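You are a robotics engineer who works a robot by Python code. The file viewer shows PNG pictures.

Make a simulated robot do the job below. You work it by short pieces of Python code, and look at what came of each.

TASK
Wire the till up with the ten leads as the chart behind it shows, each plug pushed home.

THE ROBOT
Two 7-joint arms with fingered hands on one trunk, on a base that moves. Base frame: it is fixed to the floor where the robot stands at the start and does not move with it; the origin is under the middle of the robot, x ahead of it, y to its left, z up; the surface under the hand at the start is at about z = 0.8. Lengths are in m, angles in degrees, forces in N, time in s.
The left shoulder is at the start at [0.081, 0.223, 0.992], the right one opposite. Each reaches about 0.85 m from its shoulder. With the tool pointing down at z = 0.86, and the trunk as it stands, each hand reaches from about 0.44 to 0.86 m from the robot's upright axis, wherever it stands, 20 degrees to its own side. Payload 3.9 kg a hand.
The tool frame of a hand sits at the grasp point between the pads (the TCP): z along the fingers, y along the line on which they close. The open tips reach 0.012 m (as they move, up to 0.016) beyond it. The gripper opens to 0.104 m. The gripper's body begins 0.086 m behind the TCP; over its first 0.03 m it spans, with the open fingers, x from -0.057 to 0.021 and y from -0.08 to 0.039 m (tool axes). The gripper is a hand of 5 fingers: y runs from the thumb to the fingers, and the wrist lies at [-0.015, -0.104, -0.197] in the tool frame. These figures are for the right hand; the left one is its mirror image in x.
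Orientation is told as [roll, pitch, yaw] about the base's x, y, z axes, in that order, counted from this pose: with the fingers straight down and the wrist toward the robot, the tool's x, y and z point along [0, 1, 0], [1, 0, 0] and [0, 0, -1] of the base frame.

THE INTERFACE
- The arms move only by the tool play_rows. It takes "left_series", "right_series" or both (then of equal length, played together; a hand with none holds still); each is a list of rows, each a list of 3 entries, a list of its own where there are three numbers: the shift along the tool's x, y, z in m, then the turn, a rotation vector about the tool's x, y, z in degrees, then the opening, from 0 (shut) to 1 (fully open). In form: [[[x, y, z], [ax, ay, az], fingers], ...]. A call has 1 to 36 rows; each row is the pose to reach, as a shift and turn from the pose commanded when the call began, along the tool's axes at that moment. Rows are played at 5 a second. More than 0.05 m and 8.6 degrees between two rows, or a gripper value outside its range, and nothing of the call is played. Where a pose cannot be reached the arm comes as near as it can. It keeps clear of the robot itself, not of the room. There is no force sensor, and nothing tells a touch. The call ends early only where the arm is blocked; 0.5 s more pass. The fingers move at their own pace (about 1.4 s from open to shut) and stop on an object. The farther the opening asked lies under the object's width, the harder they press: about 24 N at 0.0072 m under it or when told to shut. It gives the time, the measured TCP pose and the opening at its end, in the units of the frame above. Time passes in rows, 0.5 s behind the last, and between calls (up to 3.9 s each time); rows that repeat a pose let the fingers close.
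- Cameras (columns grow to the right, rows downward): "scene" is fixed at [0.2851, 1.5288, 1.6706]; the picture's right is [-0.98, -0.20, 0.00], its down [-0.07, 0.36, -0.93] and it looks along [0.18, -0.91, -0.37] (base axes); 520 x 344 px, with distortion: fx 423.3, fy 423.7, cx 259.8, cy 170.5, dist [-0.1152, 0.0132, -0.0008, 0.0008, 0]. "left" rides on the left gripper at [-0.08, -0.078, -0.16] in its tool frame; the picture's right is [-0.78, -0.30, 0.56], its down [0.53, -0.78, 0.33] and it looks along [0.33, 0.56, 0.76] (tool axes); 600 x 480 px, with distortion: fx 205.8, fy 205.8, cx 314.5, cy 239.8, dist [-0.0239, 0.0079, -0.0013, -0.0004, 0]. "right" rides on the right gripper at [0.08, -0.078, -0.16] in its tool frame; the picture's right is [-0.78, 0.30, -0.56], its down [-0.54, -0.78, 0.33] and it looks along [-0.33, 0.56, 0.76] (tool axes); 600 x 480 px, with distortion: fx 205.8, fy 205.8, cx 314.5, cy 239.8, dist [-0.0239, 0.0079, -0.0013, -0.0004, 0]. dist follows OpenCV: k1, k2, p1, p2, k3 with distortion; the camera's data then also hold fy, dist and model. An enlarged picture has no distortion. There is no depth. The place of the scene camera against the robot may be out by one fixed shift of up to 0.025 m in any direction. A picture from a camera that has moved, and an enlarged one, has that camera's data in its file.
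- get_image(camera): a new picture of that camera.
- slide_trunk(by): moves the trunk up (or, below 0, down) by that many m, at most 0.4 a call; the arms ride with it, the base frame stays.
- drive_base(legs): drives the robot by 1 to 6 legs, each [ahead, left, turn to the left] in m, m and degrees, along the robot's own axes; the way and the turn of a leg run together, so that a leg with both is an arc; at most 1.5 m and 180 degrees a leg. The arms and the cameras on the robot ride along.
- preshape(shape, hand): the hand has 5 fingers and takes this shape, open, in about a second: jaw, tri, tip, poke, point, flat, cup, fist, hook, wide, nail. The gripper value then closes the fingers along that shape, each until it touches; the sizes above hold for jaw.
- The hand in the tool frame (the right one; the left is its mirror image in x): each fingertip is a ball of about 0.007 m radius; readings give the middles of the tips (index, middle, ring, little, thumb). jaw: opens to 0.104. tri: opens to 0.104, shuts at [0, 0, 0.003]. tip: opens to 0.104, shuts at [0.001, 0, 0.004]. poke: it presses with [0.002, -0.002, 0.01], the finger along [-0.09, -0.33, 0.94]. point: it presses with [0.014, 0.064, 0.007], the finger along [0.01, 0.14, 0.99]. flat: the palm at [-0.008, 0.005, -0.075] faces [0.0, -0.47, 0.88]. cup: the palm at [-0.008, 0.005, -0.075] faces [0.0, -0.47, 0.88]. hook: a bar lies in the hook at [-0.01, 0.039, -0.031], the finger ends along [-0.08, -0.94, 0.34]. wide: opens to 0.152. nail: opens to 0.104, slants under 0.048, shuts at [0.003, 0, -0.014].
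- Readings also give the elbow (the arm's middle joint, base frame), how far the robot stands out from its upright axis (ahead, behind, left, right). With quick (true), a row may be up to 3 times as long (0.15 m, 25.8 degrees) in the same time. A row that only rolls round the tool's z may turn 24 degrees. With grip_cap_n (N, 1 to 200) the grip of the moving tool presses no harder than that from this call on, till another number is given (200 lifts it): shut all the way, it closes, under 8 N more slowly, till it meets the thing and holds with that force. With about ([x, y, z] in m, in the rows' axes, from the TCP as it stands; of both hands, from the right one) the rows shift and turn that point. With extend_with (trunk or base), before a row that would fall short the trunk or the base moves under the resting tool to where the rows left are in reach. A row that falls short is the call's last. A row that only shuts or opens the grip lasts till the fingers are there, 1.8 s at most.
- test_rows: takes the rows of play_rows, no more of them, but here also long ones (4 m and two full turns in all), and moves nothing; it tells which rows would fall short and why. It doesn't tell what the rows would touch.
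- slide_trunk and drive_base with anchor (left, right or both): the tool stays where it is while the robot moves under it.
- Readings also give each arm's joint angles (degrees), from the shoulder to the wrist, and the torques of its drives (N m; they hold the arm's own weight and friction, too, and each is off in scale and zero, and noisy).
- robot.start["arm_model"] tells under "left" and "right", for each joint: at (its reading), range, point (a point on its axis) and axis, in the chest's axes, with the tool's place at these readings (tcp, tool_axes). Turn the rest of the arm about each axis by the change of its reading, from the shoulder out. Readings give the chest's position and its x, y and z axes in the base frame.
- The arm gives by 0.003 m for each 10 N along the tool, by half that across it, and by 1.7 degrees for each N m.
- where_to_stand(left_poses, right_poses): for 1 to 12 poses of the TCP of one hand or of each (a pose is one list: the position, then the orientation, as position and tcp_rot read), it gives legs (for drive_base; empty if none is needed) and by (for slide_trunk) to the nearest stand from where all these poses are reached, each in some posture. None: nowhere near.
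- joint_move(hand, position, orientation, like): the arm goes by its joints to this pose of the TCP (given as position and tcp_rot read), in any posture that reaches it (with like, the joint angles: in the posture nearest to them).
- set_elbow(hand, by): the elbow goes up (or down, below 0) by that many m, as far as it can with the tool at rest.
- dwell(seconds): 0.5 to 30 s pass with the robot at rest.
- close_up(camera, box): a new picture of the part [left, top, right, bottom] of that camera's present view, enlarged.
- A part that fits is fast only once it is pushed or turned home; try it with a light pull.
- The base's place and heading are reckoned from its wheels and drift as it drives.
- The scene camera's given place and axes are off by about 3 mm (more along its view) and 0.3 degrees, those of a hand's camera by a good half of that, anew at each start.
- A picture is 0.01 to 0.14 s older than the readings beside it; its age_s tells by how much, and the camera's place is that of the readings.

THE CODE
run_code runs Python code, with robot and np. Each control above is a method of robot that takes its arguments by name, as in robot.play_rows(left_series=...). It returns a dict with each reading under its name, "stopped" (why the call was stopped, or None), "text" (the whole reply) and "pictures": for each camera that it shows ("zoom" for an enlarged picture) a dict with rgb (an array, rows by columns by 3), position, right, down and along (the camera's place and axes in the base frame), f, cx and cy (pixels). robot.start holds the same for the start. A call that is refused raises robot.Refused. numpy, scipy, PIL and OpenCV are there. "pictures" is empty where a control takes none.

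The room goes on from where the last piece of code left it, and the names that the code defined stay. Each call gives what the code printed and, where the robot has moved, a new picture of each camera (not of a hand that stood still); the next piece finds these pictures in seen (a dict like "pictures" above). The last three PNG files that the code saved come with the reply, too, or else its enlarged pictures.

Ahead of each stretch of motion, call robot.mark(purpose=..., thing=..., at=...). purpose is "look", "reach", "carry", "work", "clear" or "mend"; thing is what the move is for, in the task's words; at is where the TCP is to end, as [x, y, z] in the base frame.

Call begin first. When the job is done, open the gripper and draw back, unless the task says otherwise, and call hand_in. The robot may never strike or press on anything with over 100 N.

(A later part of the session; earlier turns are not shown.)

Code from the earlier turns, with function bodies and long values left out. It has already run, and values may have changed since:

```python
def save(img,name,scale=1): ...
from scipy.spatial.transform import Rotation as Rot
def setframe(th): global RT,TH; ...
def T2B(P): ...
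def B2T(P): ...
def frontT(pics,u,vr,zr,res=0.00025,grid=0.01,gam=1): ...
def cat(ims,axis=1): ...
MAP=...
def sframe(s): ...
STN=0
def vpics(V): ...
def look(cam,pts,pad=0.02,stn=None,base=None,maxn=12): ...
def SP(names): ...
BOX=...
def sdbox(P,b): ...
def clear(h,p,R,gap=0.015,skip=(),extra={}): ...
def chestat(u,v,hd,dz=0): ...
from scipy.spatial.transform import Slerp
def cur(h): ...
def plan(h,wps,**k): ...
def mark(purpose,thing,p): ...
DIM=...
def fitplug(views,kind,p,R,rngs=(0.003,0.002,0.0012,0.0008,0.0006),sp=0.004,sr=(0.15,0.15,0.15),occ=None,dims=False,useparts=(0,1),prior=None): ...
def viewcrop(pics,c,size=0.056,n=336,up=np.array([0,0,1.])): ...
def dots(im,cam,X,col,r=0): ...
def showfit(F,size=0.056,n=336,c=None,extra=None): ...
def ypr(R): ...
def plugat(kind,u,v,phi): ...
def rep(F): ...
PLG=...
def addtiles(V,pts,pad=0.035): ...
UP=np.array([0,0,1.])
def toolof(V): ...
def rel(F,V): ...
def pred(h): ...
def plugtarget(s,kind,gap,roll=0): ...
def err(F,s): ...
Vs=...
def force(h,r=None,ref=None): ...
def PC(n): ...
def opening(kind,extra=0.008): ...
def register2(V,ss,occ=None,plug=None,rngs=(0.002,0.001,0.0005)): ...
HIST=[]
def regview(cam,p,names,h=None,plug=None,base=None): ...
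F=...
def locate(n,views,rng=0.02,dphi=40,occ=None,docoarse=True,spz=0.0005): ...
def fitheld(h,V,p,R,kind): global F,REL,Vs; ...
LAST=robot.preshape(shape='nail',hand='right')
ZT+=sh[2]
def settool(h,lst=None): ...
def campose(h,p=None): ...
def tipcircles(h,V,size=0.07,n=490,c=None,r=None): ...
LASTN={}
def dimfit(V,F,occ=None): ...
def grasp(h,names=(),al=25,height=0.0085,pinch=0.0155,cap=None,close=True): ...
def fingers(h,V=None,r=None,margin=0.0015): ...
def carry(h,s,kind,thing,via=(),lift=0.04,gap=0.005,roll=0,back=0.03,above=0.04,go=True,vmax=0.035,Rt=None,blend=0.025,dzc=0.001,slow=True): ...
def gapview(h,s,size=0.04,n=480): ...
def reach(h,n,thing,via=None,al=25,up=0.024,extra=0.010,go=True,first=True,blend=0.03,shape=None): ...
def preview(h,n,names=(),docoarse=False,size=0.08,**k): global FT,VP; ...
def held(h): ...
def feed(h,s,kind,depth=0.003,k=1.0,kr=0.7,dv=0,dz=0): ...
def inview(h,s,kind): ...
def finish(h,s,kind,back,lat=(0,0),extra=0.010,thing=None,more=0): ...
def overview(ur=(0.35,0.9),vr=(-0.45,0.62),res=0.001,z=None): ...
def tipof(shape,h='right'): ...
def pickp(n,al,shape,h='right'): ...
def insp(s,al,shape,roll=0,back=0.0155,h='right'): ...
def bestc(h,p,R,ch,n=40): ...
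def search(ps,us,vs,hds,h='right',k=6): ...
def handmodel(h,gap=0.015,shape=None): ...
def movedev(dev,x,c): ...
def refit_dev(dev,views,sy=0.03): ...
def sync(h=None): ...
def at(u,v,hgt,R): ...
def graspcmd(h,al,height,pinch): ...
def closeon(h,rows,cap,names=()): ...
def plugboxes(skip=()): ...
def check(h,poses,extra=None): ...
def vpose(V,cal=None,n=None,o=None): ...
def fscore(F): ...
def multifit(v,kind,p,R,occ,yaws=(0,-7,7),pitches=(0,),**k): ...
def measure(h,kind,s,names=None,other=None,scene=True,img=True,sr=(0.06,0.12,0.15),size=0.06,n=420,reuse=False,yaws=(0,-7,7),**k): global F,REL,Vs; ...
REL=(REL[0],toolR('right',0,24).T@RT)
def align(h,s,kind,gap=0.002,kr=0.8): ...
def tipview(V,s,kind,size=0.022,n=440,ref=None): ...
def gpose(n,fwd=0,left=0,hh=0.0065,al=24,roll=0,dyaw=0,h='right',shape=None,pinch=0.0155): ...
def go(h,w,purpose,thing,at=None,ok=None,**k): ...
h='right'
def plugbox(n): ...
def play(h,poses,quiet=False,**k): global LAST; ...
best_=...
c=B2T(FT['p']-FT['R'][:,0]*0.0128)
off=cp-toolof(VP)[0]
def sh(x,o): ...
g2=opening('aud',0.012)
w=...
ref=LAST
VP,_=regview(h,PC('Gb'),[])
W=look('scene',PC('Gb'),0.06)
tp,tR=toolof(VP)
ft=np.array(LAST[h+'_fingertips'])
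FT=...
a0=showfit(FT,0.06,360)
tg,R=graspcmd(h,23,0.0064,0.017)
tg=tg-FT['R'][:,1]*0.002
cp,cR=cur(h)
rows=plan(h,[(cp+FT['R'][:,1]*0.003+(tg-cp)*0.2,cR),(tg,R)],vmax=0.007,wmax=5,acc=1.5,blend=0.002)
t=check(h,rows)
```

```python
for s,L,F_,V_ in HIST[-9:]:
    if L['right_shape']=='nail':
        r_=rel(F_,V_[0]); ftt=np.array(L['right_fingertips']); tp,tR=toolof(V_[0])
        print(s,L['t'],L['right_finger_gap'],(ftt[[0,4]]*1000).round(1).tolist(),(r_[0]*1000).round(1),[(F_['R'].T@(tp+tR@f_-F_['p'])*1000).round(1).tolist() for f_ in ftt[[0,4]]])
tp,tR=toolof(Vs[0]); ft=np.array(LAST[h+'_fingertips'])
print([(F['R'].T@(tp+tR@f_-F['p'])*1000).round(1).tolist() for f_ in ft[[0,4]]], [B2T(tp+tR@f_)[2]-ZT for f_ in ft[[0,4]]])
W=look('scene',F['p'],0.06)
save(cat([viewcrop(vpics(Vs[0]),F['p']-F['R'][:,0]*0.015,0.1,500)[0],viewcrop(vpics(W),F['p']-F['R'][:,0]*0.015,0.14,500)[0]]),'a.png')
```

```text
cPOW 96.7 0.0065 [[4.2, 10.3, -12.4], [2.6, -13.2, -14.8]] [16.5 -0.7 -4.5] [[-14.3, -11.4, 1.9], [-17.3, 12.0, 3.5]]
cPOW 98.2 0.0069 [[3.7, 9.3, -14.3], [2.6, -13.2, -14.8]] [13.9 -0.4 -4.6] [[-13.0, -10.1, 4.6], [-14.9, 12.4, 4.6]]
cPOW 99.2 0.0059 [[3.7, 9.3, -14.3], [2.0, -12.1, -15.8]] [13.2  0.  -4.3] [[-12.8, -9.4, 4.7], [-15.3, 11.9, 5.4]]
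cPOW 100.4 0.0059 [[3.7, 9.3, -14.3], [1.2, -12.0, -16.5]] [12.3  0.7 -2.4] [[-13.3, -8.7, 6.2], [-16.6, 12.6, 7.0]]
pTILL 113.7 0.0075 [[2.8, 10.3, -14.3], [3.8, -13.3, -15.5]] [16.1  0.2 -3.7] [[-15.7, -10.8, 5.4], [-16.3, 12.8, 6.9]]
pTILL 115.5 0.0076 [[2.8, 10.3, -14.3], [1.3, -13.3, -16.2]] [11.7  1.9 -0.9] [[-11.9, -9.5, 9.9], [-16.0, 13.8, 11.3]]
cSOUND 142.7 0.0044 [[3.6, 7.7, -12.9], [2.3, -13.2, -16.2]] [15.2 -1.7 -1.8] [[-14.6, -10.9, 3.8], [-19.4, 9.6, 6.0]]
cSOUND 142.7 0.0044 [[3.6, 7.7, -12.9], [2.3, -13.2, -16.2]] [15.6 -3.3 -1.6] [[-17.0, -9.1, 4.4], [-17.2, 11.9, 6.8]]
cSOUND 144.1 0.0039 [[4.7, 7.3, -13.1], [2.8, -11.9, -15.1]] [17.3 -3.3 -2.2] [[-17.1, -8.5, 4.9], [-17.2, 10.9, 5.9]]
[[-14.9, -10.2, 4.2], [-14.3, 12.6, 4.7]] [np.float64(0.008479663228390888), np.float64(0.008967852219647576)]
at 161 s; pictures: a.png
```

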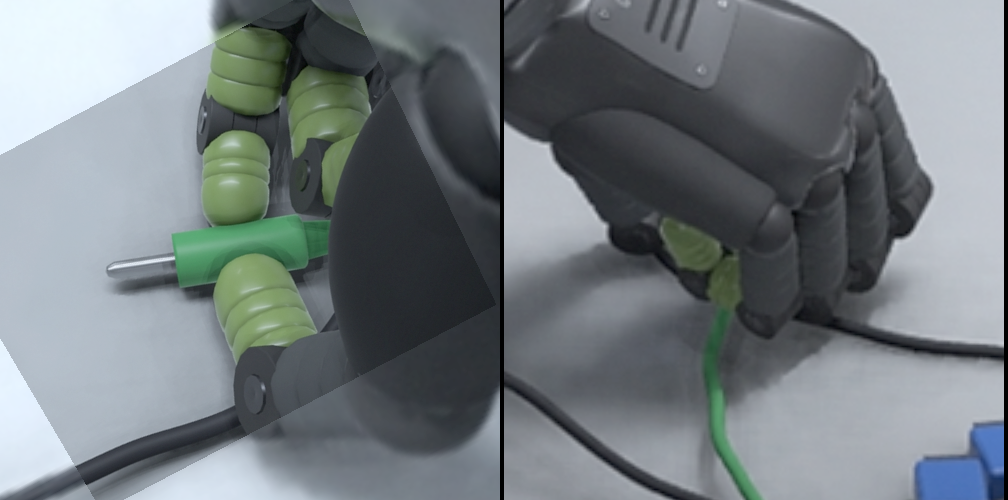

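```python
ex=plugboxes()
for roll in (25,30,35,40,45,50,55):
    o=[]
    for gap in (0.02,0.005,-0.0138,-0.022):
        pt,Rp=plugtarget('spk','aud',gap,roll); tp,tR=toolof(Vs[0]); D=Rp@F['R'].T; p=pt+D@(tp-F['p']); R=D@tR
        c=clear(h,p,R,0.011,extra=ex,skip=('speaker',) if gap<-0.02 else ()); o.append(c[:3])
    b,d=bestc(h,p,R,chestat(0.05,0.446,50))
    print(roll,None if b is None else (b[0].round(0),round(b[2])),round(d,3)); 
    for x in o: print('    ',x)
```

```text
25 (array([  86.,   45., -102.,   33., -102.,   72.,  -31.]), 43) 0.616
     [(-14.2, 'scanner', 'wrist'), (13.7, 'table', 'index'), (26.4, 'comp', 'index')]
     [(-16.9, 'scanner', 'wrist'), (13.7, 'table', 'index'), (25.5, 'speaker', 'thumb')]
     [(-20.0, 'scanner', 'wrist'), (6.7, 'speaker', 'thumb'), (13.7, 'table', 'index')]
     [(-21.3, 'scanner', 'wrist'), (13.7, 'table', 'index'), (26.4, 'comp', 'index')]
30 (array([  87.,   49., -102.,   37.,  -99.,   69.,  -30.]), 45) 0.61
     [(-11.3, 'scanner', 'thumb'), (11.9, 'table', 'index'), (20.6, 'comp', 'palm1')]
     [(-7.4, 'scanner', 'wrist'), (11.9, 'table', 'index'), (20.6, 'comp', 'palm1')]
     [(-11.0, 'scanner', 'wrist'), (6.7, 'speaker', 'thumb'), (11.9, 'table', 'index')]
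     [(-12.5, 'scanner', 'wrist'), (11.9, 'table', 'index'), (20.6, 'comp', 'palm1')]
35 (array([  82.,   52.,  -90.,   41., -103.,   69.,  -30.]), 46) 0.605
     [(-7.6, 'scanner', 'thumb'), (8.8, 'table', 'index'), (14.8, 'comp', 'palm1')]
     [(0.2, 'scanner', 'thumb'), (8.8, 'table', 'index'), (14.8, 'comp', 'palm1')]
     [(-1.4, 'scanner', 'wrist'), (6.7, 'speaker', 'thumb'), (8.8, 'table', 'index')]
     [(-3.0, 'scanner', 'wrist'), (8.8, 'table', 'index'), (14.8, 'comp', 'palm1')]
40 (array([  82.,   55.,  -89.,   43., -100.,   65.,  -31.]), 50) 0.6
     [(-5.0, 'scanner', 'thumb'), (5.7, 'table', 'index'), (10.1, 'comp', 'palm1')]
     [(4.3, 'scanner', 'thumb'), (5.7, 'table', 'index'), (10.1, 'comp', 'palm1')]
     [(5.7, 'table', 'index'), (6.7, 'speaker', 'thumb'), (8.4, 'scanner', 'wrist')]
     [(5.7, 'table', 'index'), (6.7, 'scanner', 'wrist'), (10.1, 'comp', 'palm1')]
45 (array([ 80.,  57., -88.,  45., -97.,  62., -31.]), 53) 0.597
     [(-2.3, 'scanner', 'thumb'), (2.5, 'mon', 'cam'), (2.7, 'table', 'index')]
     [(-3.4, 'mon', 'cam'), (2.7, 'table', 'index'), (6.1, 'comp', 'palm1')]
     [(-3.9, 'mon', 'cam'), (2.7, 'table', 'index'), (6.1, 'comp', 'palm1')]
     [(-3.9, 'mon', 'cam'), (2.7, 'table', 'index'), (6.1, 'comp', 'palm1')]
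50 (array([ 79.,  60., -86.,  47., -93.,  58., -33.]), 57) 0.594
     [(-9.3, 'mon', 'cam'), (-0.2, 'table', 'index'), (0.1, 'scanner', 'thumb')]
     [(-19.3, 'mon', 'cam'), (-0.2, 'table', 'index'), (2.7, 'comp', 'palm1')]
     [(-20.4, 'mon', 'cam'), (-0.2, 'table', 'index'), (2.7, 'comp', 'palm1')]
     [(-20.4, 'mon', 'cam'), (-0.2, 'table', 'index'), (2.7, 'comp', 'palm1')]
55 (array([ 76.,  61., -83.,  48., -89.,  55., -35.]), 60) 0.592
     [(-13.4, 'mon', 'cam'), (-3.0, 'table', 'index'), (-0.2, 'comp', 'palm1')]
     [(-28.4, 'mon', 'cam'), (-3.0, 'table', 'index'), (-0.2, 'comp', 'palm1')]
     [(-36.3, 'mon', 'cam'), (-3.0, 'table', 'index'), (-0.2, 'comp', 'palm1')]
     [(-36.3, 'mon', 'cam'), (-3.0, 'table', 'index'), (-0.2, 'comp', 'palm1')]
at 161 s; pictures: none, as the robot has not moved
```

```python
tp0,tR0=toolof(Vs[0])
S_,N_=handmodel(h,0.011)
def toolfor(s,gap,dv,dz,roll,yaw=0,pitch=0):
    c,Rs=sframe(s); Rp=Rs@Rot.from_euler('ZYX',[yaw,pitch,roll],degrees=True).as_matrix(); pt=c+Rs@np.array([-gap,dv,dz])-Rp[:,0]*DIM[F['kind']][3]
    D=Rp@F['R'].T; return pt+D@(tp0-F['p']),D@tR0
def mc(p,R,names):
    P=B2T(p+S_[:,:3]@R.T); return min((sdbox(P,BOX[n])-S_[:,3]).min() for n in names)
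nm=['scanner','mon','comp','speaker','stand','panel']
for dz in (0,0.01,0.02,0.04,0.06,0.08,0.1,0.12,0.14,0.16):
    rr=[]
    for gap in (0.005,0.012,0.025,0.05,0.08,0.12,0.16):
        b=max((mc(*toolfor('spk',gap,dv,dz,roll),nm),dv,roll) for dv in np.arange(-0.04,0.021,0.005) for roll in range(20,51,4))
        rr.append('%d:%.0f(%d,%d)'%(gap*1000,b[0]*1000,round(b[1]*1000),b[2]))
    print(dz,'  '.join(rr))
```

```text
0 5:6(-10,32)  12:4(-5,40)  25:3(-20,28)  50:5(-20,24)  80:10(-20,20)  120:23(-15,40)  160:55(-25,48)
0.01 5:7(-10,36)  12:6(-15,32)  25:4(-20,28)  50:7(-25,20)  80:10(-20,20)  120:23(-15,40)  160:55(-25,48)
0.02 5:9(-10,36)  12:7(-15,32)  25:5(-25,20)  50:7(-25,20)  80:10(-20,20)  120:23(-15,40)  160:55(-25,48)
0.04 5:11(-15,36)  12:9(-15,36)  25:7(-25,24)  50:9(-25,20)  80:11(-20,24)  120:23(-15,40)  160:55(-25,48)
0.06 5:17(-30,24)  12:15(-35,20)  25:15(-35,20)  50:15(-35,20)  80:19(-30,20)  120:25(-25,24)  160:55(-25,48)
0.08 5:25(-40,24)  12:25(-40,24)  25:22(-40,28)  50:25(-40,24)  80:27(-40,20)  120:34(-35,20)  160:58(-40,24)
0.1 5:28(-40,24)  12:27(-40,24)  25:23(-40,24)  50:29(-40,28)  80:37(-40,32)  120:43(-40,28)  160:64(-40,36)
0.12 5:32(-20,28)  12:34(-35,24)  25:34(-40,24)  50:38(-40,28)  80:49(-40,36)  120:56(-40,36)  160:74(-40,44)
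0.14 5:41(-10,24)  12:41(-15,28)  25:46(-35,24)  50:51(-40,24)  80:60(-40,32)  120:72(-40,44)  160:87(-40,48)
0.16 5:52(5,20)  12:51(0,20)  25:54(-15,24)  50:66(-40,20)  80:74(-40,28)  120:87(-40,48)  160:97(-40,48)
at 161 s; pictures: none, as the robot has not moved
```

```python
cp,cR=cur(h); offc=cp-tp0; Dc=cR@tR0.T
def cm(x): return (x[0]+offc*[1,1,0.5],Dc@x[1])
pa=cm(toolfor('spk',0.06,-0.035,0.11,24)); pb_=cm(toolfor('spk',0.012,-0.033,0.09,25)); pc=cm(toolfor('spk',0.007,-0.02,0.05,30))
sl=Slerp([0,1],Rot.from_matrix([cR,pa[1]]))
w=[(cp+UP*0.035+F['R'][:,0]*0.004,cR),(T2B([0.67,0.15,0.885]),sl(0.4).as_matrix()),(T2B([0.67,0.36,0.91]),sl(0.85).as_matrix()),pa,pb_,pc]
poses=plan(h,w,blend=0.025,vmax=0.035,acc=5)
for p,R,g in poses[-10:]: print((B2T(p)*1000).round(0),clear(h,p,R,0.011,extra=ex)[:2])
t=check(h,poses)
```

```text
[720. 399. 914.] [(61.4, 'comp', 'index'), (89.8, 'boot_cSCAN', 'index')]
[747. 420. 917.] [(47.8, 'comp', 'index'), (88.1, 'scanner', 'thumb')]
[773. 440. 919.] [(46.5, 'comp', 'index'), (63.7, 'scanner', 'thumb')]
[800. 461. 921.] [(40.4, 'scanner', 'thumb'), (50.2, 'comp', 'index')]
[828. 473. 917.] [(23.2, 'scanner', 'thumb'), (47.6, 'mon', 'cam')]
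[852. 475. 906.] [(16.1, 'scanner', 'thumb'), (36.3, 'mon', 'cam')]
[863. 479. 890.] [(16.6, 'scanner', 'thumb'), (28.3, 'comp', 'index')]
[866. 484. 876.] [(14.6, 'scanner', 'thumb'), (19.1, 'comp', 'index')]
[867. 487. 867.] [(13.0, 'comp', 'index'), (13.2, 'scanner', 'thumb')]
[868. 488. 863.] [(11.3, 'comp', 'index'), (12.6, 'scanner', 'thumb')]
24 rows; min clear ((11.1, 'comp', 'index'), 23) end (11.1, 'comp', 'index') | every row is in reach
at 161 s; pictures: scene
```

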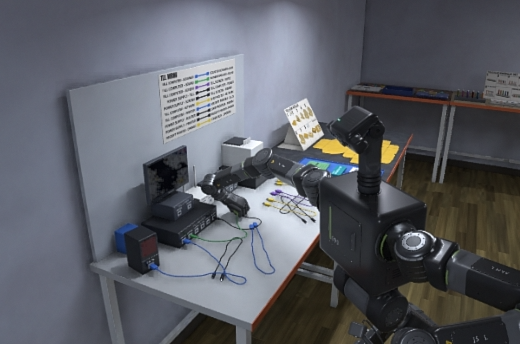

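```python
mark('carry','green lead to the speaker SOUND socket',cm(toolfor('spk',0.005,0,0,39))[0]); play(h,poses)
LASTN.pop(h,None)
e=measure(h,'aud','spk',names=['spk','sVID'],scene=False,size=0.14,n=600)
W=look('scene',T2B([[0.8,0.5,0.93],[0.75,0.45,1.0],[0.7,0.42,0.83],[0.6,0.42,0.82]]),0.08)
save(viewcrop(vpics(W),T2B([0.76,0.47,0.92]),0.45,800)[0],'b.png')
```

```text
right t 167.3 at [869.5 489.1 862. ] err [ 1.7  0.6 -0.8] [-0.2  0.2 -0. ] gap 4.0 idx [  3.6   8.3 -13.9] th [  3.8 -13.1 -15. ] q [85, 62, -85, 60, -112, 82, -23] 
   F [-4.1 -0.7  3. ]
  own [] [-0.0, 0.1, 0.7] [-0.0, 0.01, 0.12] (62, 0.105)
  vs spk tip [ -6.61 -20.17  49.01] face -20.3 ypr [-0.2 -6.2 30. ] sd [0.08 0.05 0.5 ] [0.6 1.2 0.6] [(149, 0.05)]
  in hand [14.8 -2.2 -3.3] actual-cmd [ 0.6  0.1 -1.1]
at 167 s; pictures: scene, right, a.png, b.png
```

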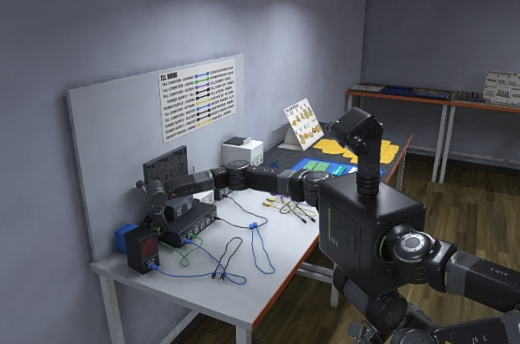

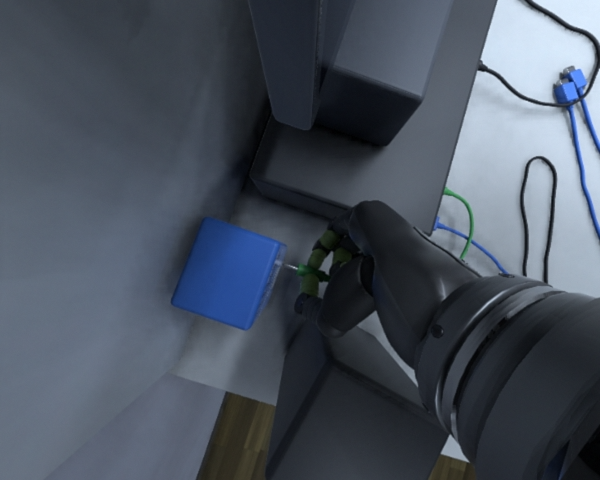

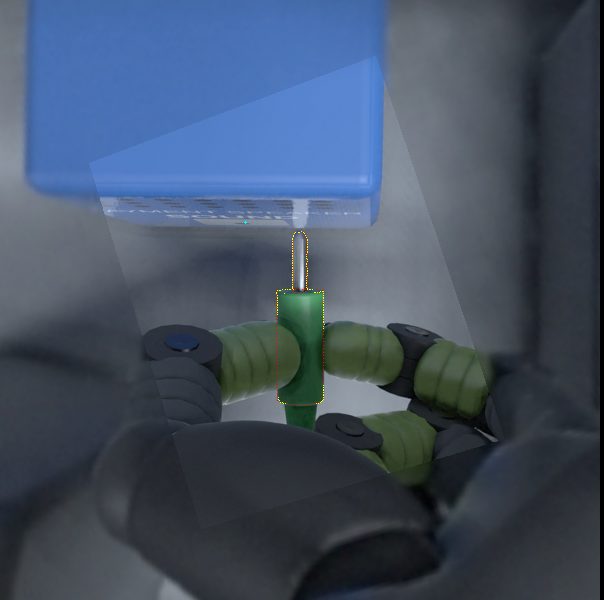

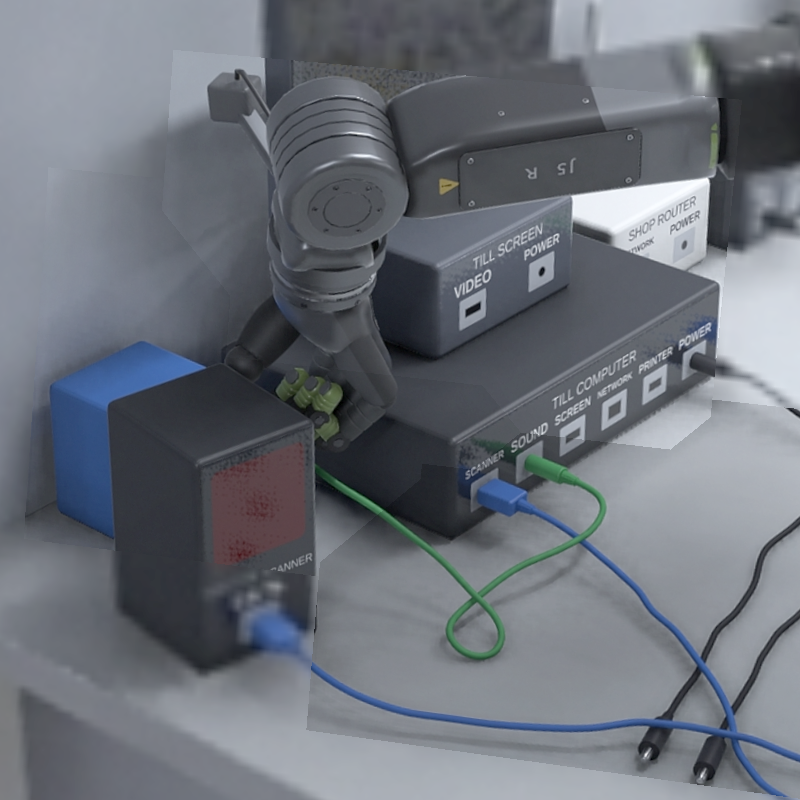

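```python
for s,L,F_,V_ in HIST:
    if len(V_)>1 and V_[0]['cam']=='right' and L['right_shape']=='nail':
        occ=[]
        c,Rs=sframe(s); l=DIM[F_['kind']][3]
        G=fitplug([vpics(V_[0])],F_['kind'],F_['p'],F_['R'],sr=(0.06,0.12,0.15),sp=0.003,rngs=(0.0012,0.0006))
        e1=Rs.T@(F_['p']+F_['R'][:,0]*l-c)*1000; e2=Rs.T@(G['p']+G['R'][:,0]*l-c)*1000
        print(s,L['t'],'both',e1.round(2),ypr(F_['R']).round(1),'own',e2.round(2),ypr(G['R']).round(1),'n',(B2T(V_[0]['n'][:3])*1000).round(1),list(V_[0]['obs']))
V=Vs[0]; print(B2T(vpose(V)[0]))
addtiles(V,T2B([[0.901,0.5056,0.8227],[0.9,0.47,0.893],[0.9,0.54,0.893]]),0.02)
save(frontT(vpics(V),0.9011,(0.46,0.55),(0.795,0.90),res=0.00015,grid=0.01),'a.png')
```

```text
cPOW 96.7 both [-4.44 -1.49  0.53] [-1.4 -2.2  0.3] own [-4.21 -2.22 -1.09] [-0.7 -2.9  0.2] n [-0.5  1.7  0.6] ['cPRN', 'cNET', 'rNET', 'rPOW', 'sPOW']
pTILL 113.7 both [-4.88 -6.1  -1.16] [-1.6 -4.   0.5] own [-4.85 -6.24 -1.48] [-1.5 -4.2  0.4] n [-0.9  1.3  0.1] ['rPOW']
cSOUND 142.7 both [-5.55  2.23 -3.11] [-1.8  7.2 23.7] own [-7.05  2.22 -2.9 ] [-1.  17.1 23.7] n [-0.7 -1.6  1.5] ['cSCREEN', 'cNET', 'sVID', 'sPOW']
cSOUND 142.7 both [-5.48  5.87 -0.32] [ 8.6 -0.  23.8] own [-5.38  5.85 -1.34] [ 8.4 -0.7 23.7] n [-0.8 -1.6  1.7] ['cSCREEN', 'cNET', 'cPRN', 'sVID', 'sPOW']
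cSOUND 144.1 both [-1.22 -0.51  1.22] [ 1.4 -3.9 23.9] own [-1.17 -0.55  0.26] [ 1.2 -4.3 23.8] n [-0.  -1.1  1.8] ['sVID', 'sPOW']
[0.88013865 0.46895283 1.06042115]
at 167 s; pictures: a.png
```

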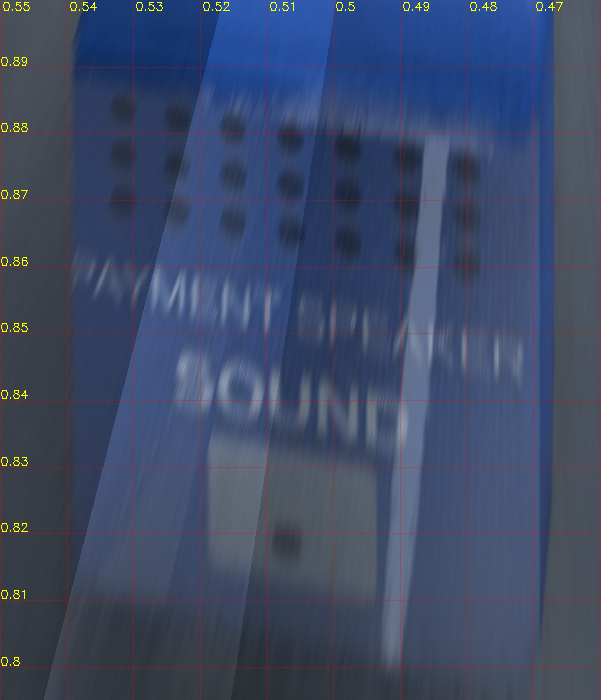

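```python
tp0,tR0=toolof(Vs[0]); cp,cR=cur(h); offc=cp-tp0; Dc=cR@tR0.T
def toolfor(s,gap,dv,dz,roll,yaw=0,pitch=0):
    c,Rs=sframe(s); Rp=Rs@Rot.from_euler('ZYX',[yaw,pitch,roll],degrees=True).as_matrix(); pt=c+Rs@np.array([-gap,dv,dz])-Rp[:,0]*DIM[F['kind']][3]
    D=Rp@F['R'].T; return pt+D@(tp0-F['p']),D@tR0
def cm(x): return (x[0]+offc,Dc@x[1])
w=[cm(toolfor('spk',0.005,-0.010,0.022,35,0,-5.5)),cm(toolfor('spk',0.0045,-0.002,0.004,38.5,0,-5)),cm(toolfor('spk',0.0045,0,-0.0005,39,0,-5))]
poses=plan(h,w,blend=0.008,vmax=0.012,acc=2)
for p,R,g in poses: print((B2T(p)*1000).round(0),clear(h,p-offc,R,0.011,extra=ex)[:3])
t=check(h,poses)
if 'every row' in t['text']:
    ref=LAST; play(h,poses,grip_cap_n=200); print(force(h,LAST,ref)[0])
    e=measure(h,'aud','spk',names=['spk'],scene=False,size=0.07,n=600)
    V=Vs[0]; save(frontT(vpics(V),0.9011,(0.48,0.53),(0.795,0.85),res=0.0001,grid=0.01),'b.png'); print(B2T(vpose(V)[0]))
```

```text
[868. 490. 859.] [(10.4, 'comp', 'index'), (12.3, 'scanner', 'thumb'), (26.7, 'mon', 'cam')]
[868. 493. 851.] [(10.9, 'comp', 'index'), (11.2, 'scanner', 'thumb'), (24.2, 'mon', 'cam')]
[869. 497. 842.] [(10.0, 'scanner', 'thumb'), (10.6, 'comp', 'index'), (21.4, 'mon', 'cam')]
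[869. 501. 832.] [(8.6, 'scanner', 'thumb'), (9.9, 'comp', 'index'), (18.8, 'mon', 'cam')]
[870. 506. 823.] [(7.1, 'scanner', 'thumb'), (8.7, 'comp', 'palm1'), (15.4, 'table', 'index')]
[870. 509. 817.] [(5.8, 'scanner', 'thumb'), (8.7, 'table', 'index'), (8.8, 'comp', 'palm1')]
[870. 510. 814.] [(5.3, 'scanner', 'thumb'), (6.1, 'table', 'index'), (9.5, 'comp', 'palm1')]
7 rows; min clear ((4.9, 'scanner', 'thumb'), 6) end (4.9, 'scanner', 'thumb') | every row is in reach
right t 169.0 at [872.5 510.7 814. ] err [ 2.8  1.  -0.4] [-0.3  0.  -0.4] gap 2.8 idx [  5.1   7.2 -13.4] th [  3.8 -13.1 -15. ] q [78, 61, -82, 56, -106, 70, -25] 
   F [-4.6 -0.7  3. ]
[ 0.   0.4 -0.9]
  own [] [-0.6, 2.4, -0.2] [-0.01, 0.01, 0.04] (61, 0.174)
  vs spk tip [-4.82  1.29 -1.65] face -18.6 ypr [ 1.   4.6 39. ] sd [0.07 0.14 0.55] [0.6 1.  0.5] [(149, 0.08)]
  in hand [15.7 -2.4 -3.8] actual-cmd [-0.4  1.6 -0.8]
[0.88500601 0.46105911 1.00665778]
at 169 s; pictures: scene, right, a.png, b.png
```

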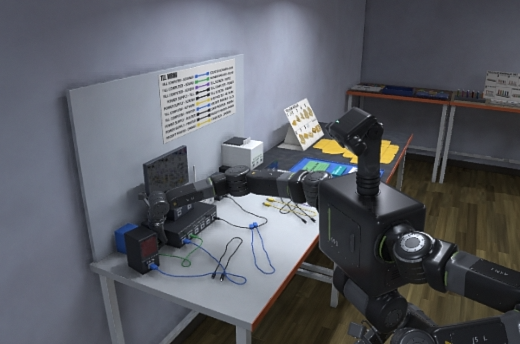

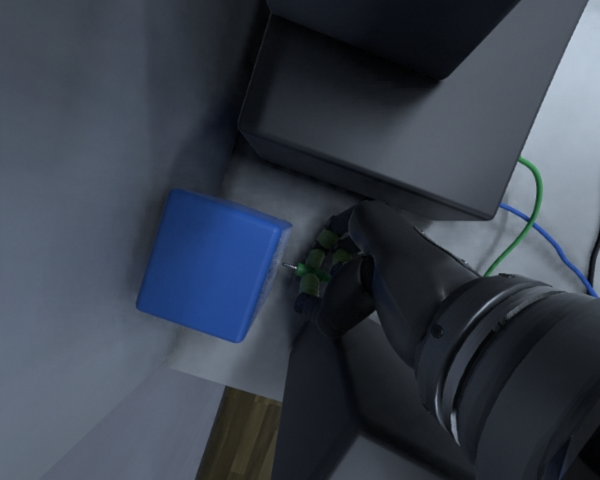

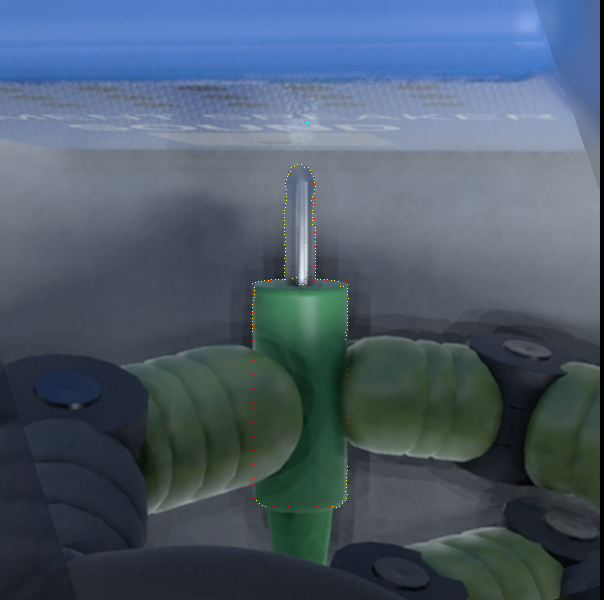

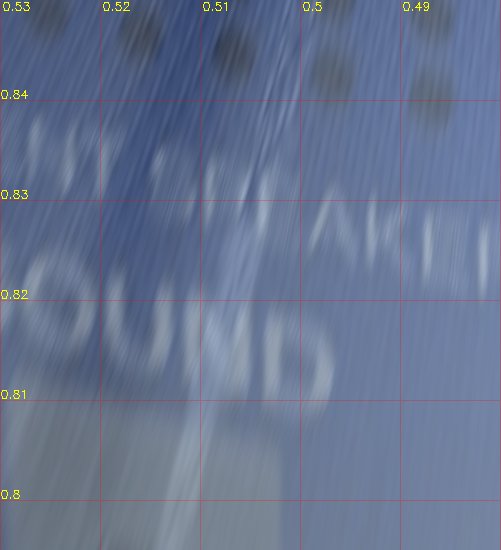

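```python
V=Vs[0]; MAP['spk'][3]=-0.8
V['n']=np.concatenate([T2B([0.0014,0.0,0.0])-T2B([0,0,0]),np.zeros(3)])
addtiles(V,SP(['spk']),0.02)
ims=[frontT(vpics(V),0.9011,(0.485,0.526),(0.80,0.85),res=0.0001,grid=0.01)]
rg=register2(V,['spk'],fingers(h,V),F,rngs=(0.0005,0.0003,0.0002)); print(rg,B2T(V['n'][:3])*1000)
ims.append(frontT(vpics(V),0.9011,(0.485,0.526),(0.80,0.85),res=0.0001,grid=0.01))
save(cat(ims),'b.png')
tp,tR=toolof(V); F=fitplug([vpics(V)],'aud',tp+tR@REL[0],tR@REL[1],occ=fingers(h,V),sr=(0.06,0.12,0.15),sp=0.003,rngs=(0.001,0.0005)); e=err(F,'spk')
im,cam=viewcrop(vpics(V),SP(['spk'])[0],0.034,800,up=sframe('spk')[1][:,0]); dots(im,cam,V['PY'],(255,0,0)); dots(im,cam,SP(['spk']),(0,255,255)); save(im,'a.png')
```

```text
([1.1, -0.8, -0.0], [0.0, 0.02, 0.03], 'holes', [], 'edges', 45, 0.064) [ 1.29216345 -0.51629311 -0.00134384]
  vs spk tip [-2.35 -1.41 -1.32] face -16.1 ypr [ 1.8  4.8 39.1] sd [0.07 0.14 0.55] [0.6 1.  0.5] [(151, 0.08)]
at 169 s; pictures: b.png, a.png
```

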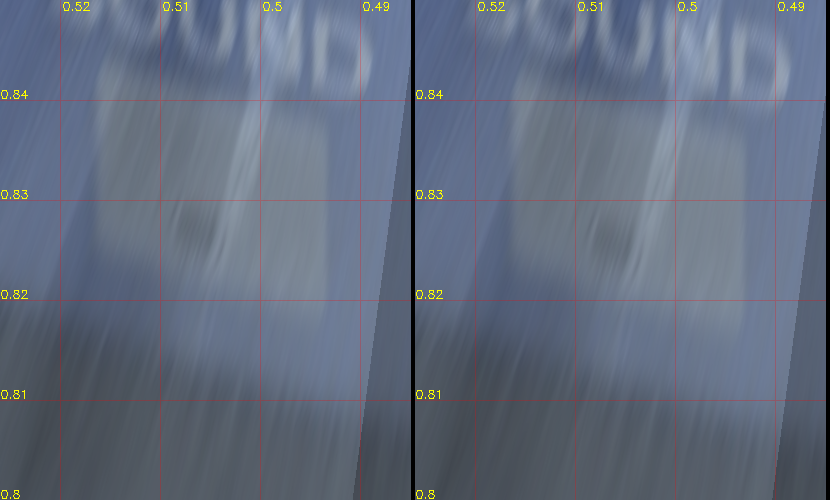

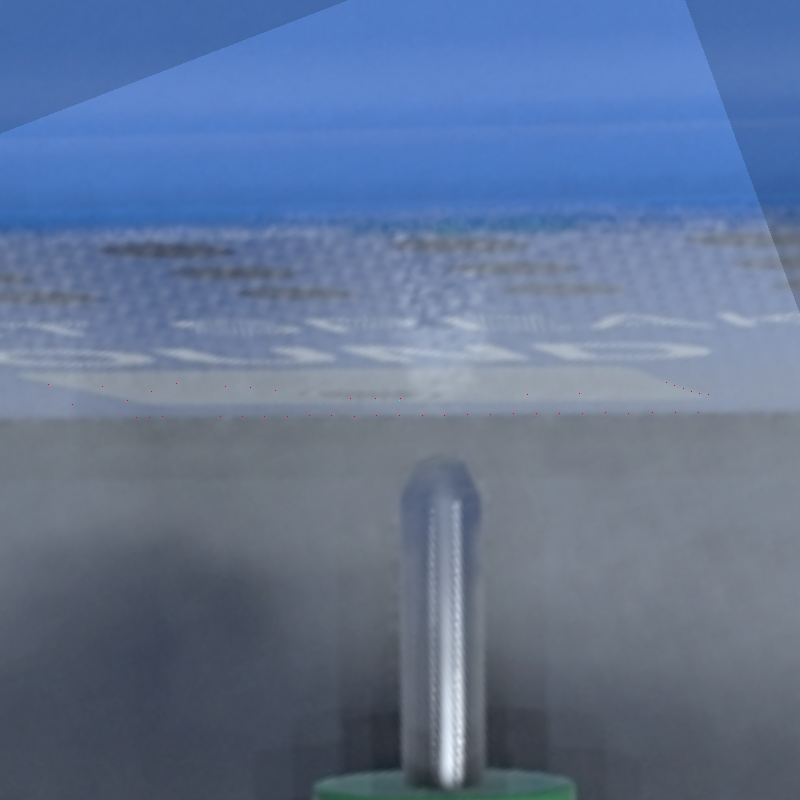

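```python
def holefix(V,s,cam,px,nz=0.001):
    d=cam['along']+cam['right']*(px[0]-cam['cx'])/cam['f']+cam['down']*(px[1]-cam['cy'])/cam['f']; c=sframe(s)[0]; C=cam['position']+UP*(nz-V['n'][2])
    P=C+d*(c[2]-C[2])/d[2]; V['n'][:3]+=c-P+UP*(nz-V['n'][2]); print('n',(B2T(V['n'][:3])*1000).round(2))
holefix(V,'spk',cam,(372,394),0.0017)
tp,tR=toolof(V); F=fitplug([vpics(V)],'aud',tp+tR@REL[0],tR@REL[1],occ=fingers(h,V),sr=(0.06,0.12,0.15),sp=0.003,rngs=(0.001,0.0005)); e=err(F,'spk'); REL=rel(F,V)
rows=align(h,'spk','aud',gap=0.0018,kr=0.8); cp,cR=cur(h)
for p,R,g in rows: print((B2T(p)*1000).round(1),clear(h,p+tp-cp,R,0.011,extra=ex)[:3])
d=sframe('spk')[1][:,0]
for k in (0.008,0.016,0.022): print(k,clear(h,rows[-1][0]+tp-cp+d*k,rows[-1][1],0.011,extra=ex,skip=('speaker',))[:3])
```

```text
n [ 0.89 -2.17  1.7 ]
  vs spk tip [-2.72 -3.07  0.38] face -16.5 ypr [ 1.8  4.8 39.1] sd [0.07 0.14 0.55] [0.6 1.  0.5] [(151, 0.08)]
[870.7 511.8 813.1] [(5.3, 'scanner', 'thumb'), (6.8, 'table', 'index'), (9.4, 'comp', 'palm1')]
[871.4 513.4 812.1] [(3.1, 'scanner', 'thumb'), (5.5, 'table', 'index'), (11.4, 'comp', 'palm1')]
0.008 [(5.5, 'table', 'index'), (8.4, 'scanner', 'wrist'), (11.3, 'comp', 'palm1')]
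0.016 [(5.5, 'table', 'index'), (6.8, 'scanner', 'wrist'), (11.2, 'comp', 'palm1')]
0.022 [(5.5, 'table', 'index'), (5.6, 'scanner', 'wrist'), (11.1, 'comp', 'palm1')]
at 169 s; pictures: none, as the robot has not moved
```

```python
ref=LAST; play(h,rows); print(force(h,LAST,ref)[0])
n0=V['n'].copy(); LASTN[h]=(STN,n0)
p,R=pred(h); V,_=regview(h,np.array([p+R[:,0]*0.01,p-R[:,0]*0.016]),[]); V['n']=n0.copy(); addtiles(V,SP(['spk']),0.02)
tp,tR=toolof(V); F=fitplug([vpics(V)],'aud',tp+tR@REL[0],tR@REL[1],occ=fingers(h,V),sr=(0.06,0.12,0.15),sp=0.003,rngs=(0.002,0.001,0.0005)); e=err(F,'spk'); Vs=[V]
im,cam=viewcrop(vpics(V),SP(['spk'])[0],0.034,800,up=sframe('spk')[1][:,0]); dots(im,cam,SP(['spk']),(0,255,255)); save(im,'a.png')
save(frontT(vpics(V),0.9011,(0.485,0.526),(0.80,0.85),res=0.0001,grid=0.01),'b.png'); print(B2T(vpose(V)[0]))
```

```text
right t 169.9 at [874.4 512.7 809.9] err [ 2.9 -0.7 -2.2] [ 0.3  0.1 -0.2] gap 2.1 idx [  4.5   6.8 -13.4] th [  4.2 -12.  -14.8] q [77, 62, -83, 60, -110, 67, -19] 
   F [-6.9  0.9  3.4]
[-1.7  1.9  0. ]
  vs spk tip [-0.58 -2.45 -0.8 ] face -14.4 ypr [-2.2  0.9 39.5] sd [0.1  0.16 0.67] [0.6 1.1 0.6] [(78, 0.11)]
[0.87590498 0.45674734 1.00618374]
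at 170 s; pictures: scene, right, a.png, b.png
```

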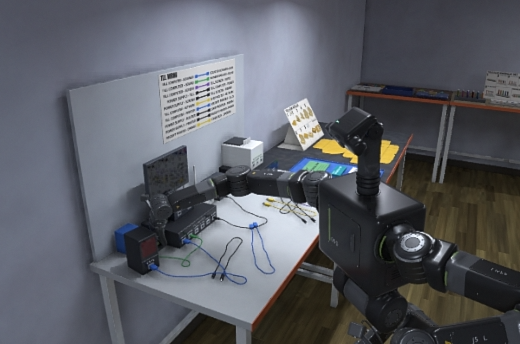

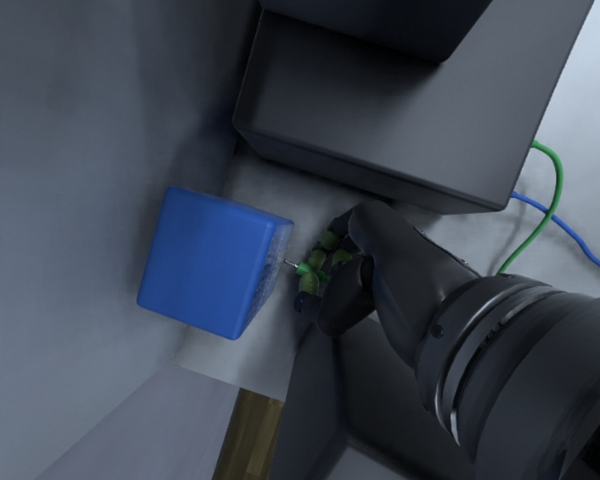

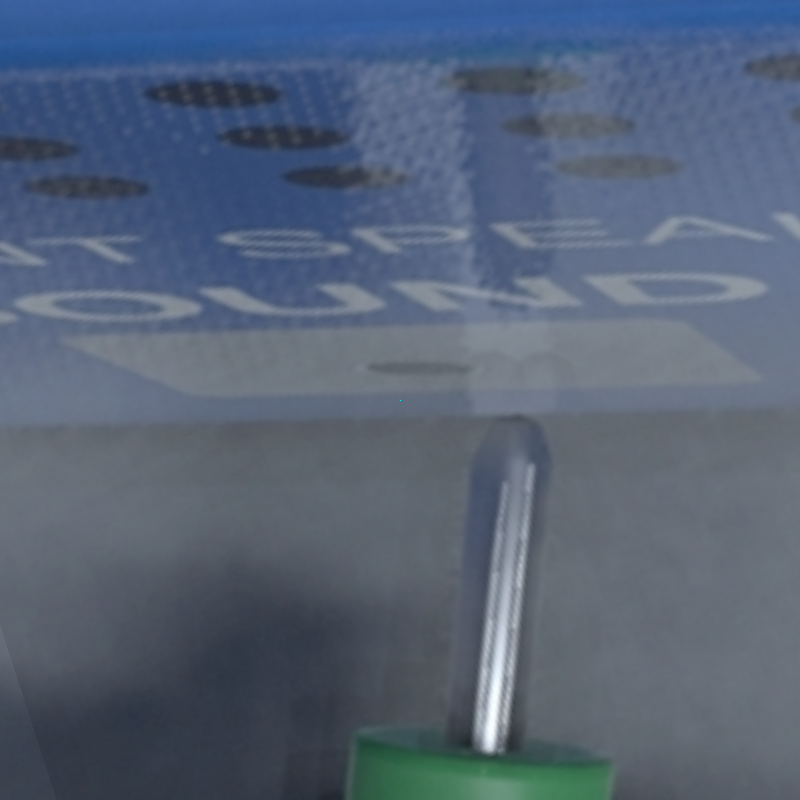

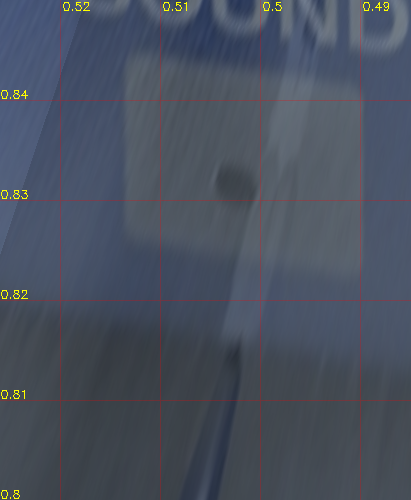

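```python
holefix(V,'spk',cam,(420,369),0.0017)
tp,tR=toolof(V); addtiles(V,np.array([F['p']-F['R'][:,0]*0.015,F['p']-F['R'][:,0]*0.03+RT[:,1]*0.04]),0.03)
F=multifit(vpics(V),'aud',tp+tR@REL[0],tR@REL[1],fingers(h,V),yaws=(0,-5,5),sr=(0.06,0.12,0.15),sp=0.003); e=err(F,'spk'); REL=rel(F,V); print((REL[0]*1000).round(1))
ft=np.array(LAST[h+'_fingertips']); print([(F['R'].T@(tp+tR@f_-F['p'])*1000).round(1).tolist() for f_ in ft[[0,4]]])
save(cat([showfit(F,0.06,550,c=F['p']-F['R'][:,0]*0.008),viewcrop(vpics(V),F['p']-F['R'][:,0]*0.03,0.2,550,up=RT[:,0])[0]]),'a.png')
W=look('scene',T2B([[0.8,0.5,0.93],[0.75,0.45,1.0],[0.8,0.46,0.85]]),0.08)
save(viewcrop(vpics(W),T2B([0.8,0.49,0.91]),0.3,800)[0],'b.png'); print(clear(h,tp,tR,0.011,extra=ex)[:4])
```

```text
n [-0.37 -1.25  1.7 ]
  vs spk tip [-2.05 -4.1  -0.47] face -15.8 ypr [-6.   0.8 39.4] sd [0.08 0.12 0.5 ] [0.6 0.9 0.4] [(148, 0.07)]
[16.3 -1.  -4.8]
[[-13.7, -8.8, 3.5], [-15.7, 9.9, 4.6]]
[(3.9, 'scanner', 'thumb'), (5.0, 'table', 'index'), (10.4, 'comp', 'palm1'), (15.9, 'mon', 'cam')]
at 170 s; pictures: a.png, b.png
```

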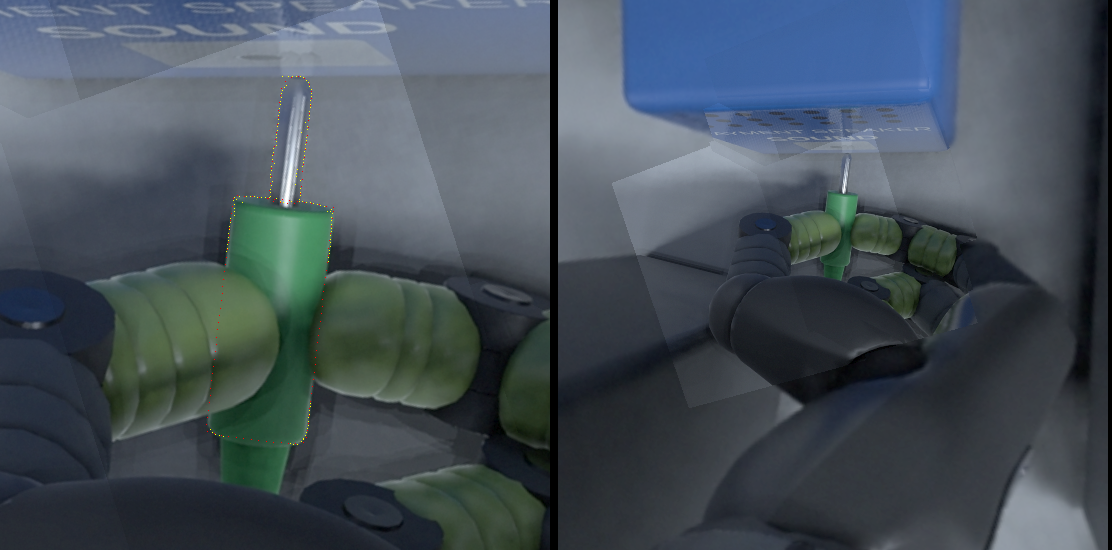

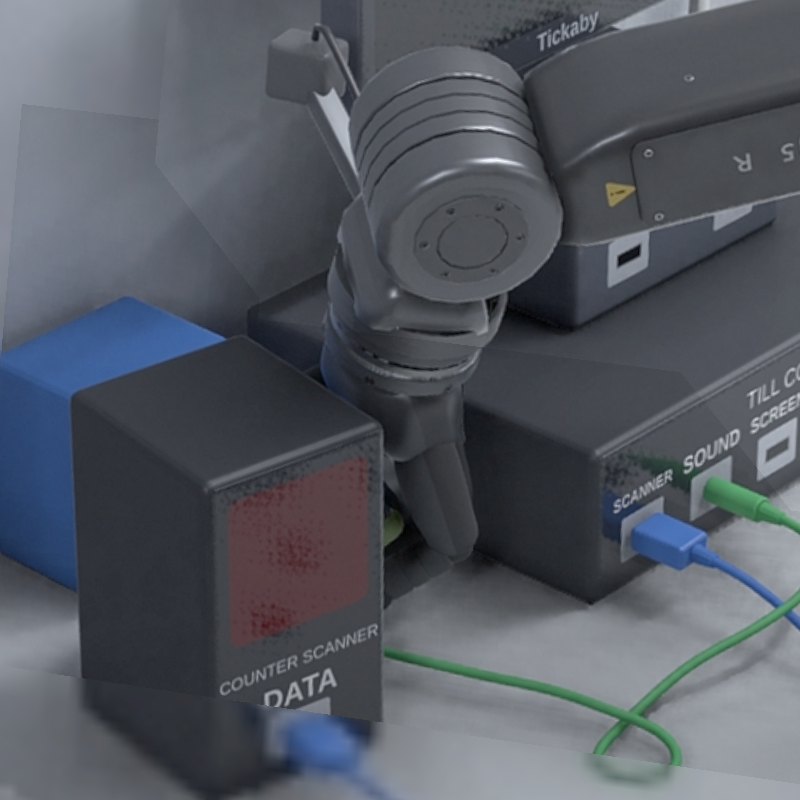

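```python
rows=align(h,'spk','aud',gap=0.0016,kr=0.75); cp,cR=cur(h)
for p,R,g in rows: print((B2T(p)*1000).round(1),clear(h,p+tp-cp,R,0.011,extra=ex)[:3])
ref=LAST; mark('work','green plug into the speaker SOUND socket',rows[-1][0]+d*0.016); play(h,rows); print(force(h,LAST,ref)[0])
def holeview(h,s,kind,n0,size=0.034):
    global V,F,Vs,cam
    p,R=pred(h); V,_=regview(h,np.array([p+R[:,0]*0.01,p-R[:,0]*0.016]),[]); V['n']=n0.copy(); addtiles(V,SP([s]),0.02); Vs=[V]
    im,cam=viewcrop(vpics(V),SP([s])[0],size,800,up=sframe(s)[1][:,0]); dots(im,cam,SP([s]),(0,255,255)); save(im,'a.png')
holeview(h,'spk','aud',V['n'])
```

```text
[871.3 514.5 812.2] [(3.1, 'scanner', 'thumb'), (5.4, 'table', 'index'), (10.2, 'comp', 'palm1')]
[871.2 515.3 812.3] [(2.8, 'scanner', 'thumb'), (5.4, 'table', 'index'), (10.0, 'comp', 'palm1')]
right t 170.6 at [874.5 516.8 811.4] err [ 3.3  1.5 -0.9] [ 0.2  0.2 -0. ] gap 2.1 idx [  4.5   6.8 -13.4] th [  4.2 -12.  -14.8] q [76, 62, -83, 60, -109, 65, -24] 
   F [-6.5  0.4  3.6]
[ 0.5 -0.4  0.1]
at 171 s; pictures: scene, right, a.png
```

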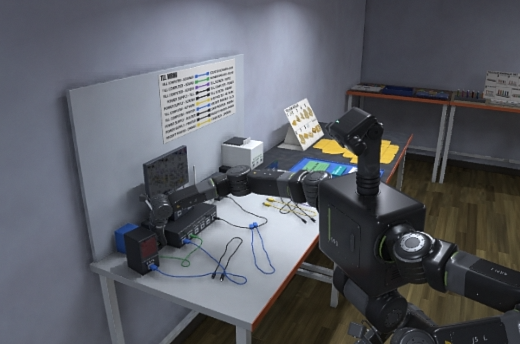

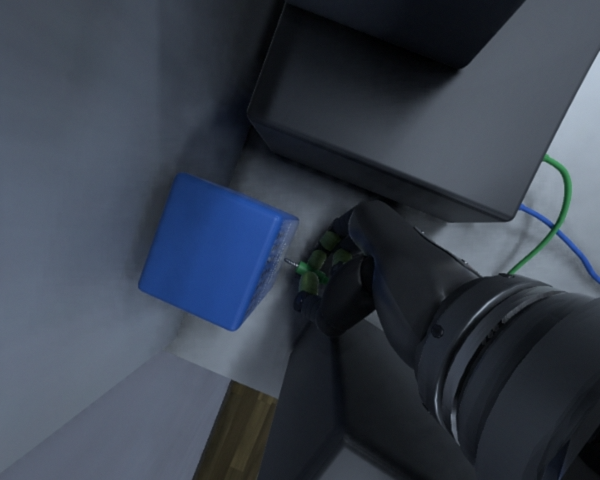

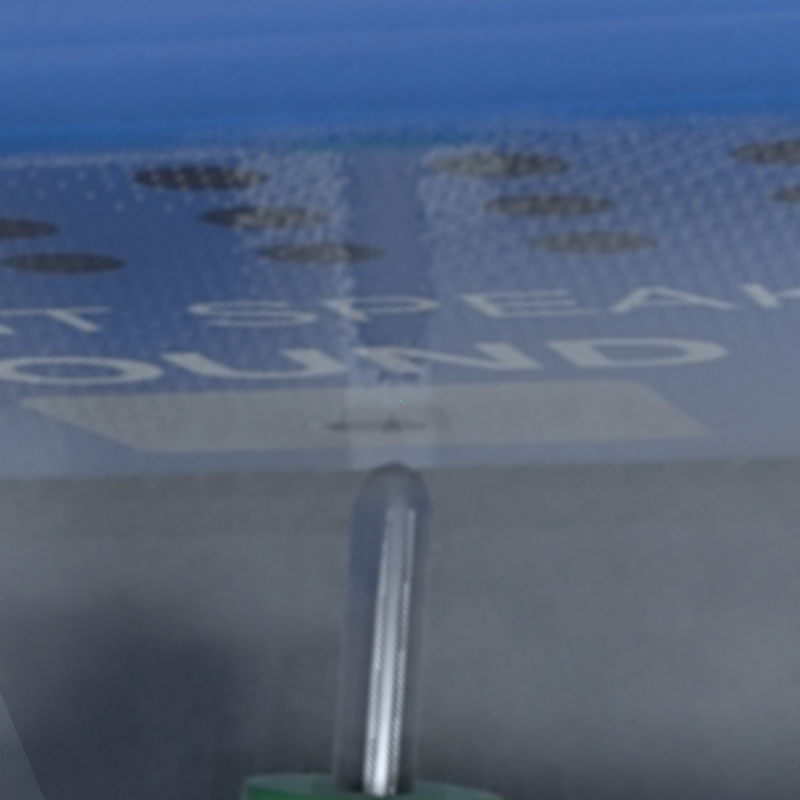

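```python
holefix(V,'spk',cam,(373,426),0.0017)
tp,tR=toolof(V); F=fitplug([vpics(V)],'aud',tp+tR@REL[0],tR@REL[1],occ=fingers(h,V),sr=(0.06,0.12,0.15),sp=0.003,rngs=(0.002,0.001,0.0005)); e=err(F,'spk'); REL=rel(F,V)
rows=feed(h,'spk','aud',depth=0.005,k=1.0,kr=0.3); ref=LAST; RFREE=LAST; play(h,rows); print(force(h,LAST,ref)[0])
holeview(h,'spk','aud',V['n'],0.05)
```

```text
n [ 0.71 -2.42  1.7 ]
  vs spk tip [-1.44 -0.58 -1.43] face -15.2 ypr [-3.7  2.  39.1] sd [0.08 0.12 0.54] [0.6 0.9 0.5] [(142, 0.07)]
right t 172.1 at [879.5 516.7 813.5] err [2.  1.5 0.1] [-0.3  0.   0. ] gap 2.4 idx [  4.5   6.8 -13.4] th [  1.5 -12.2 -15.3] q [77, 62, -83, 59, -109, 65, -26] 
   F [-4.2 -2.9  5.1]
[ 2.4 -3.3  1.5]
at 172 s; pictures: scene, right, a.png
```

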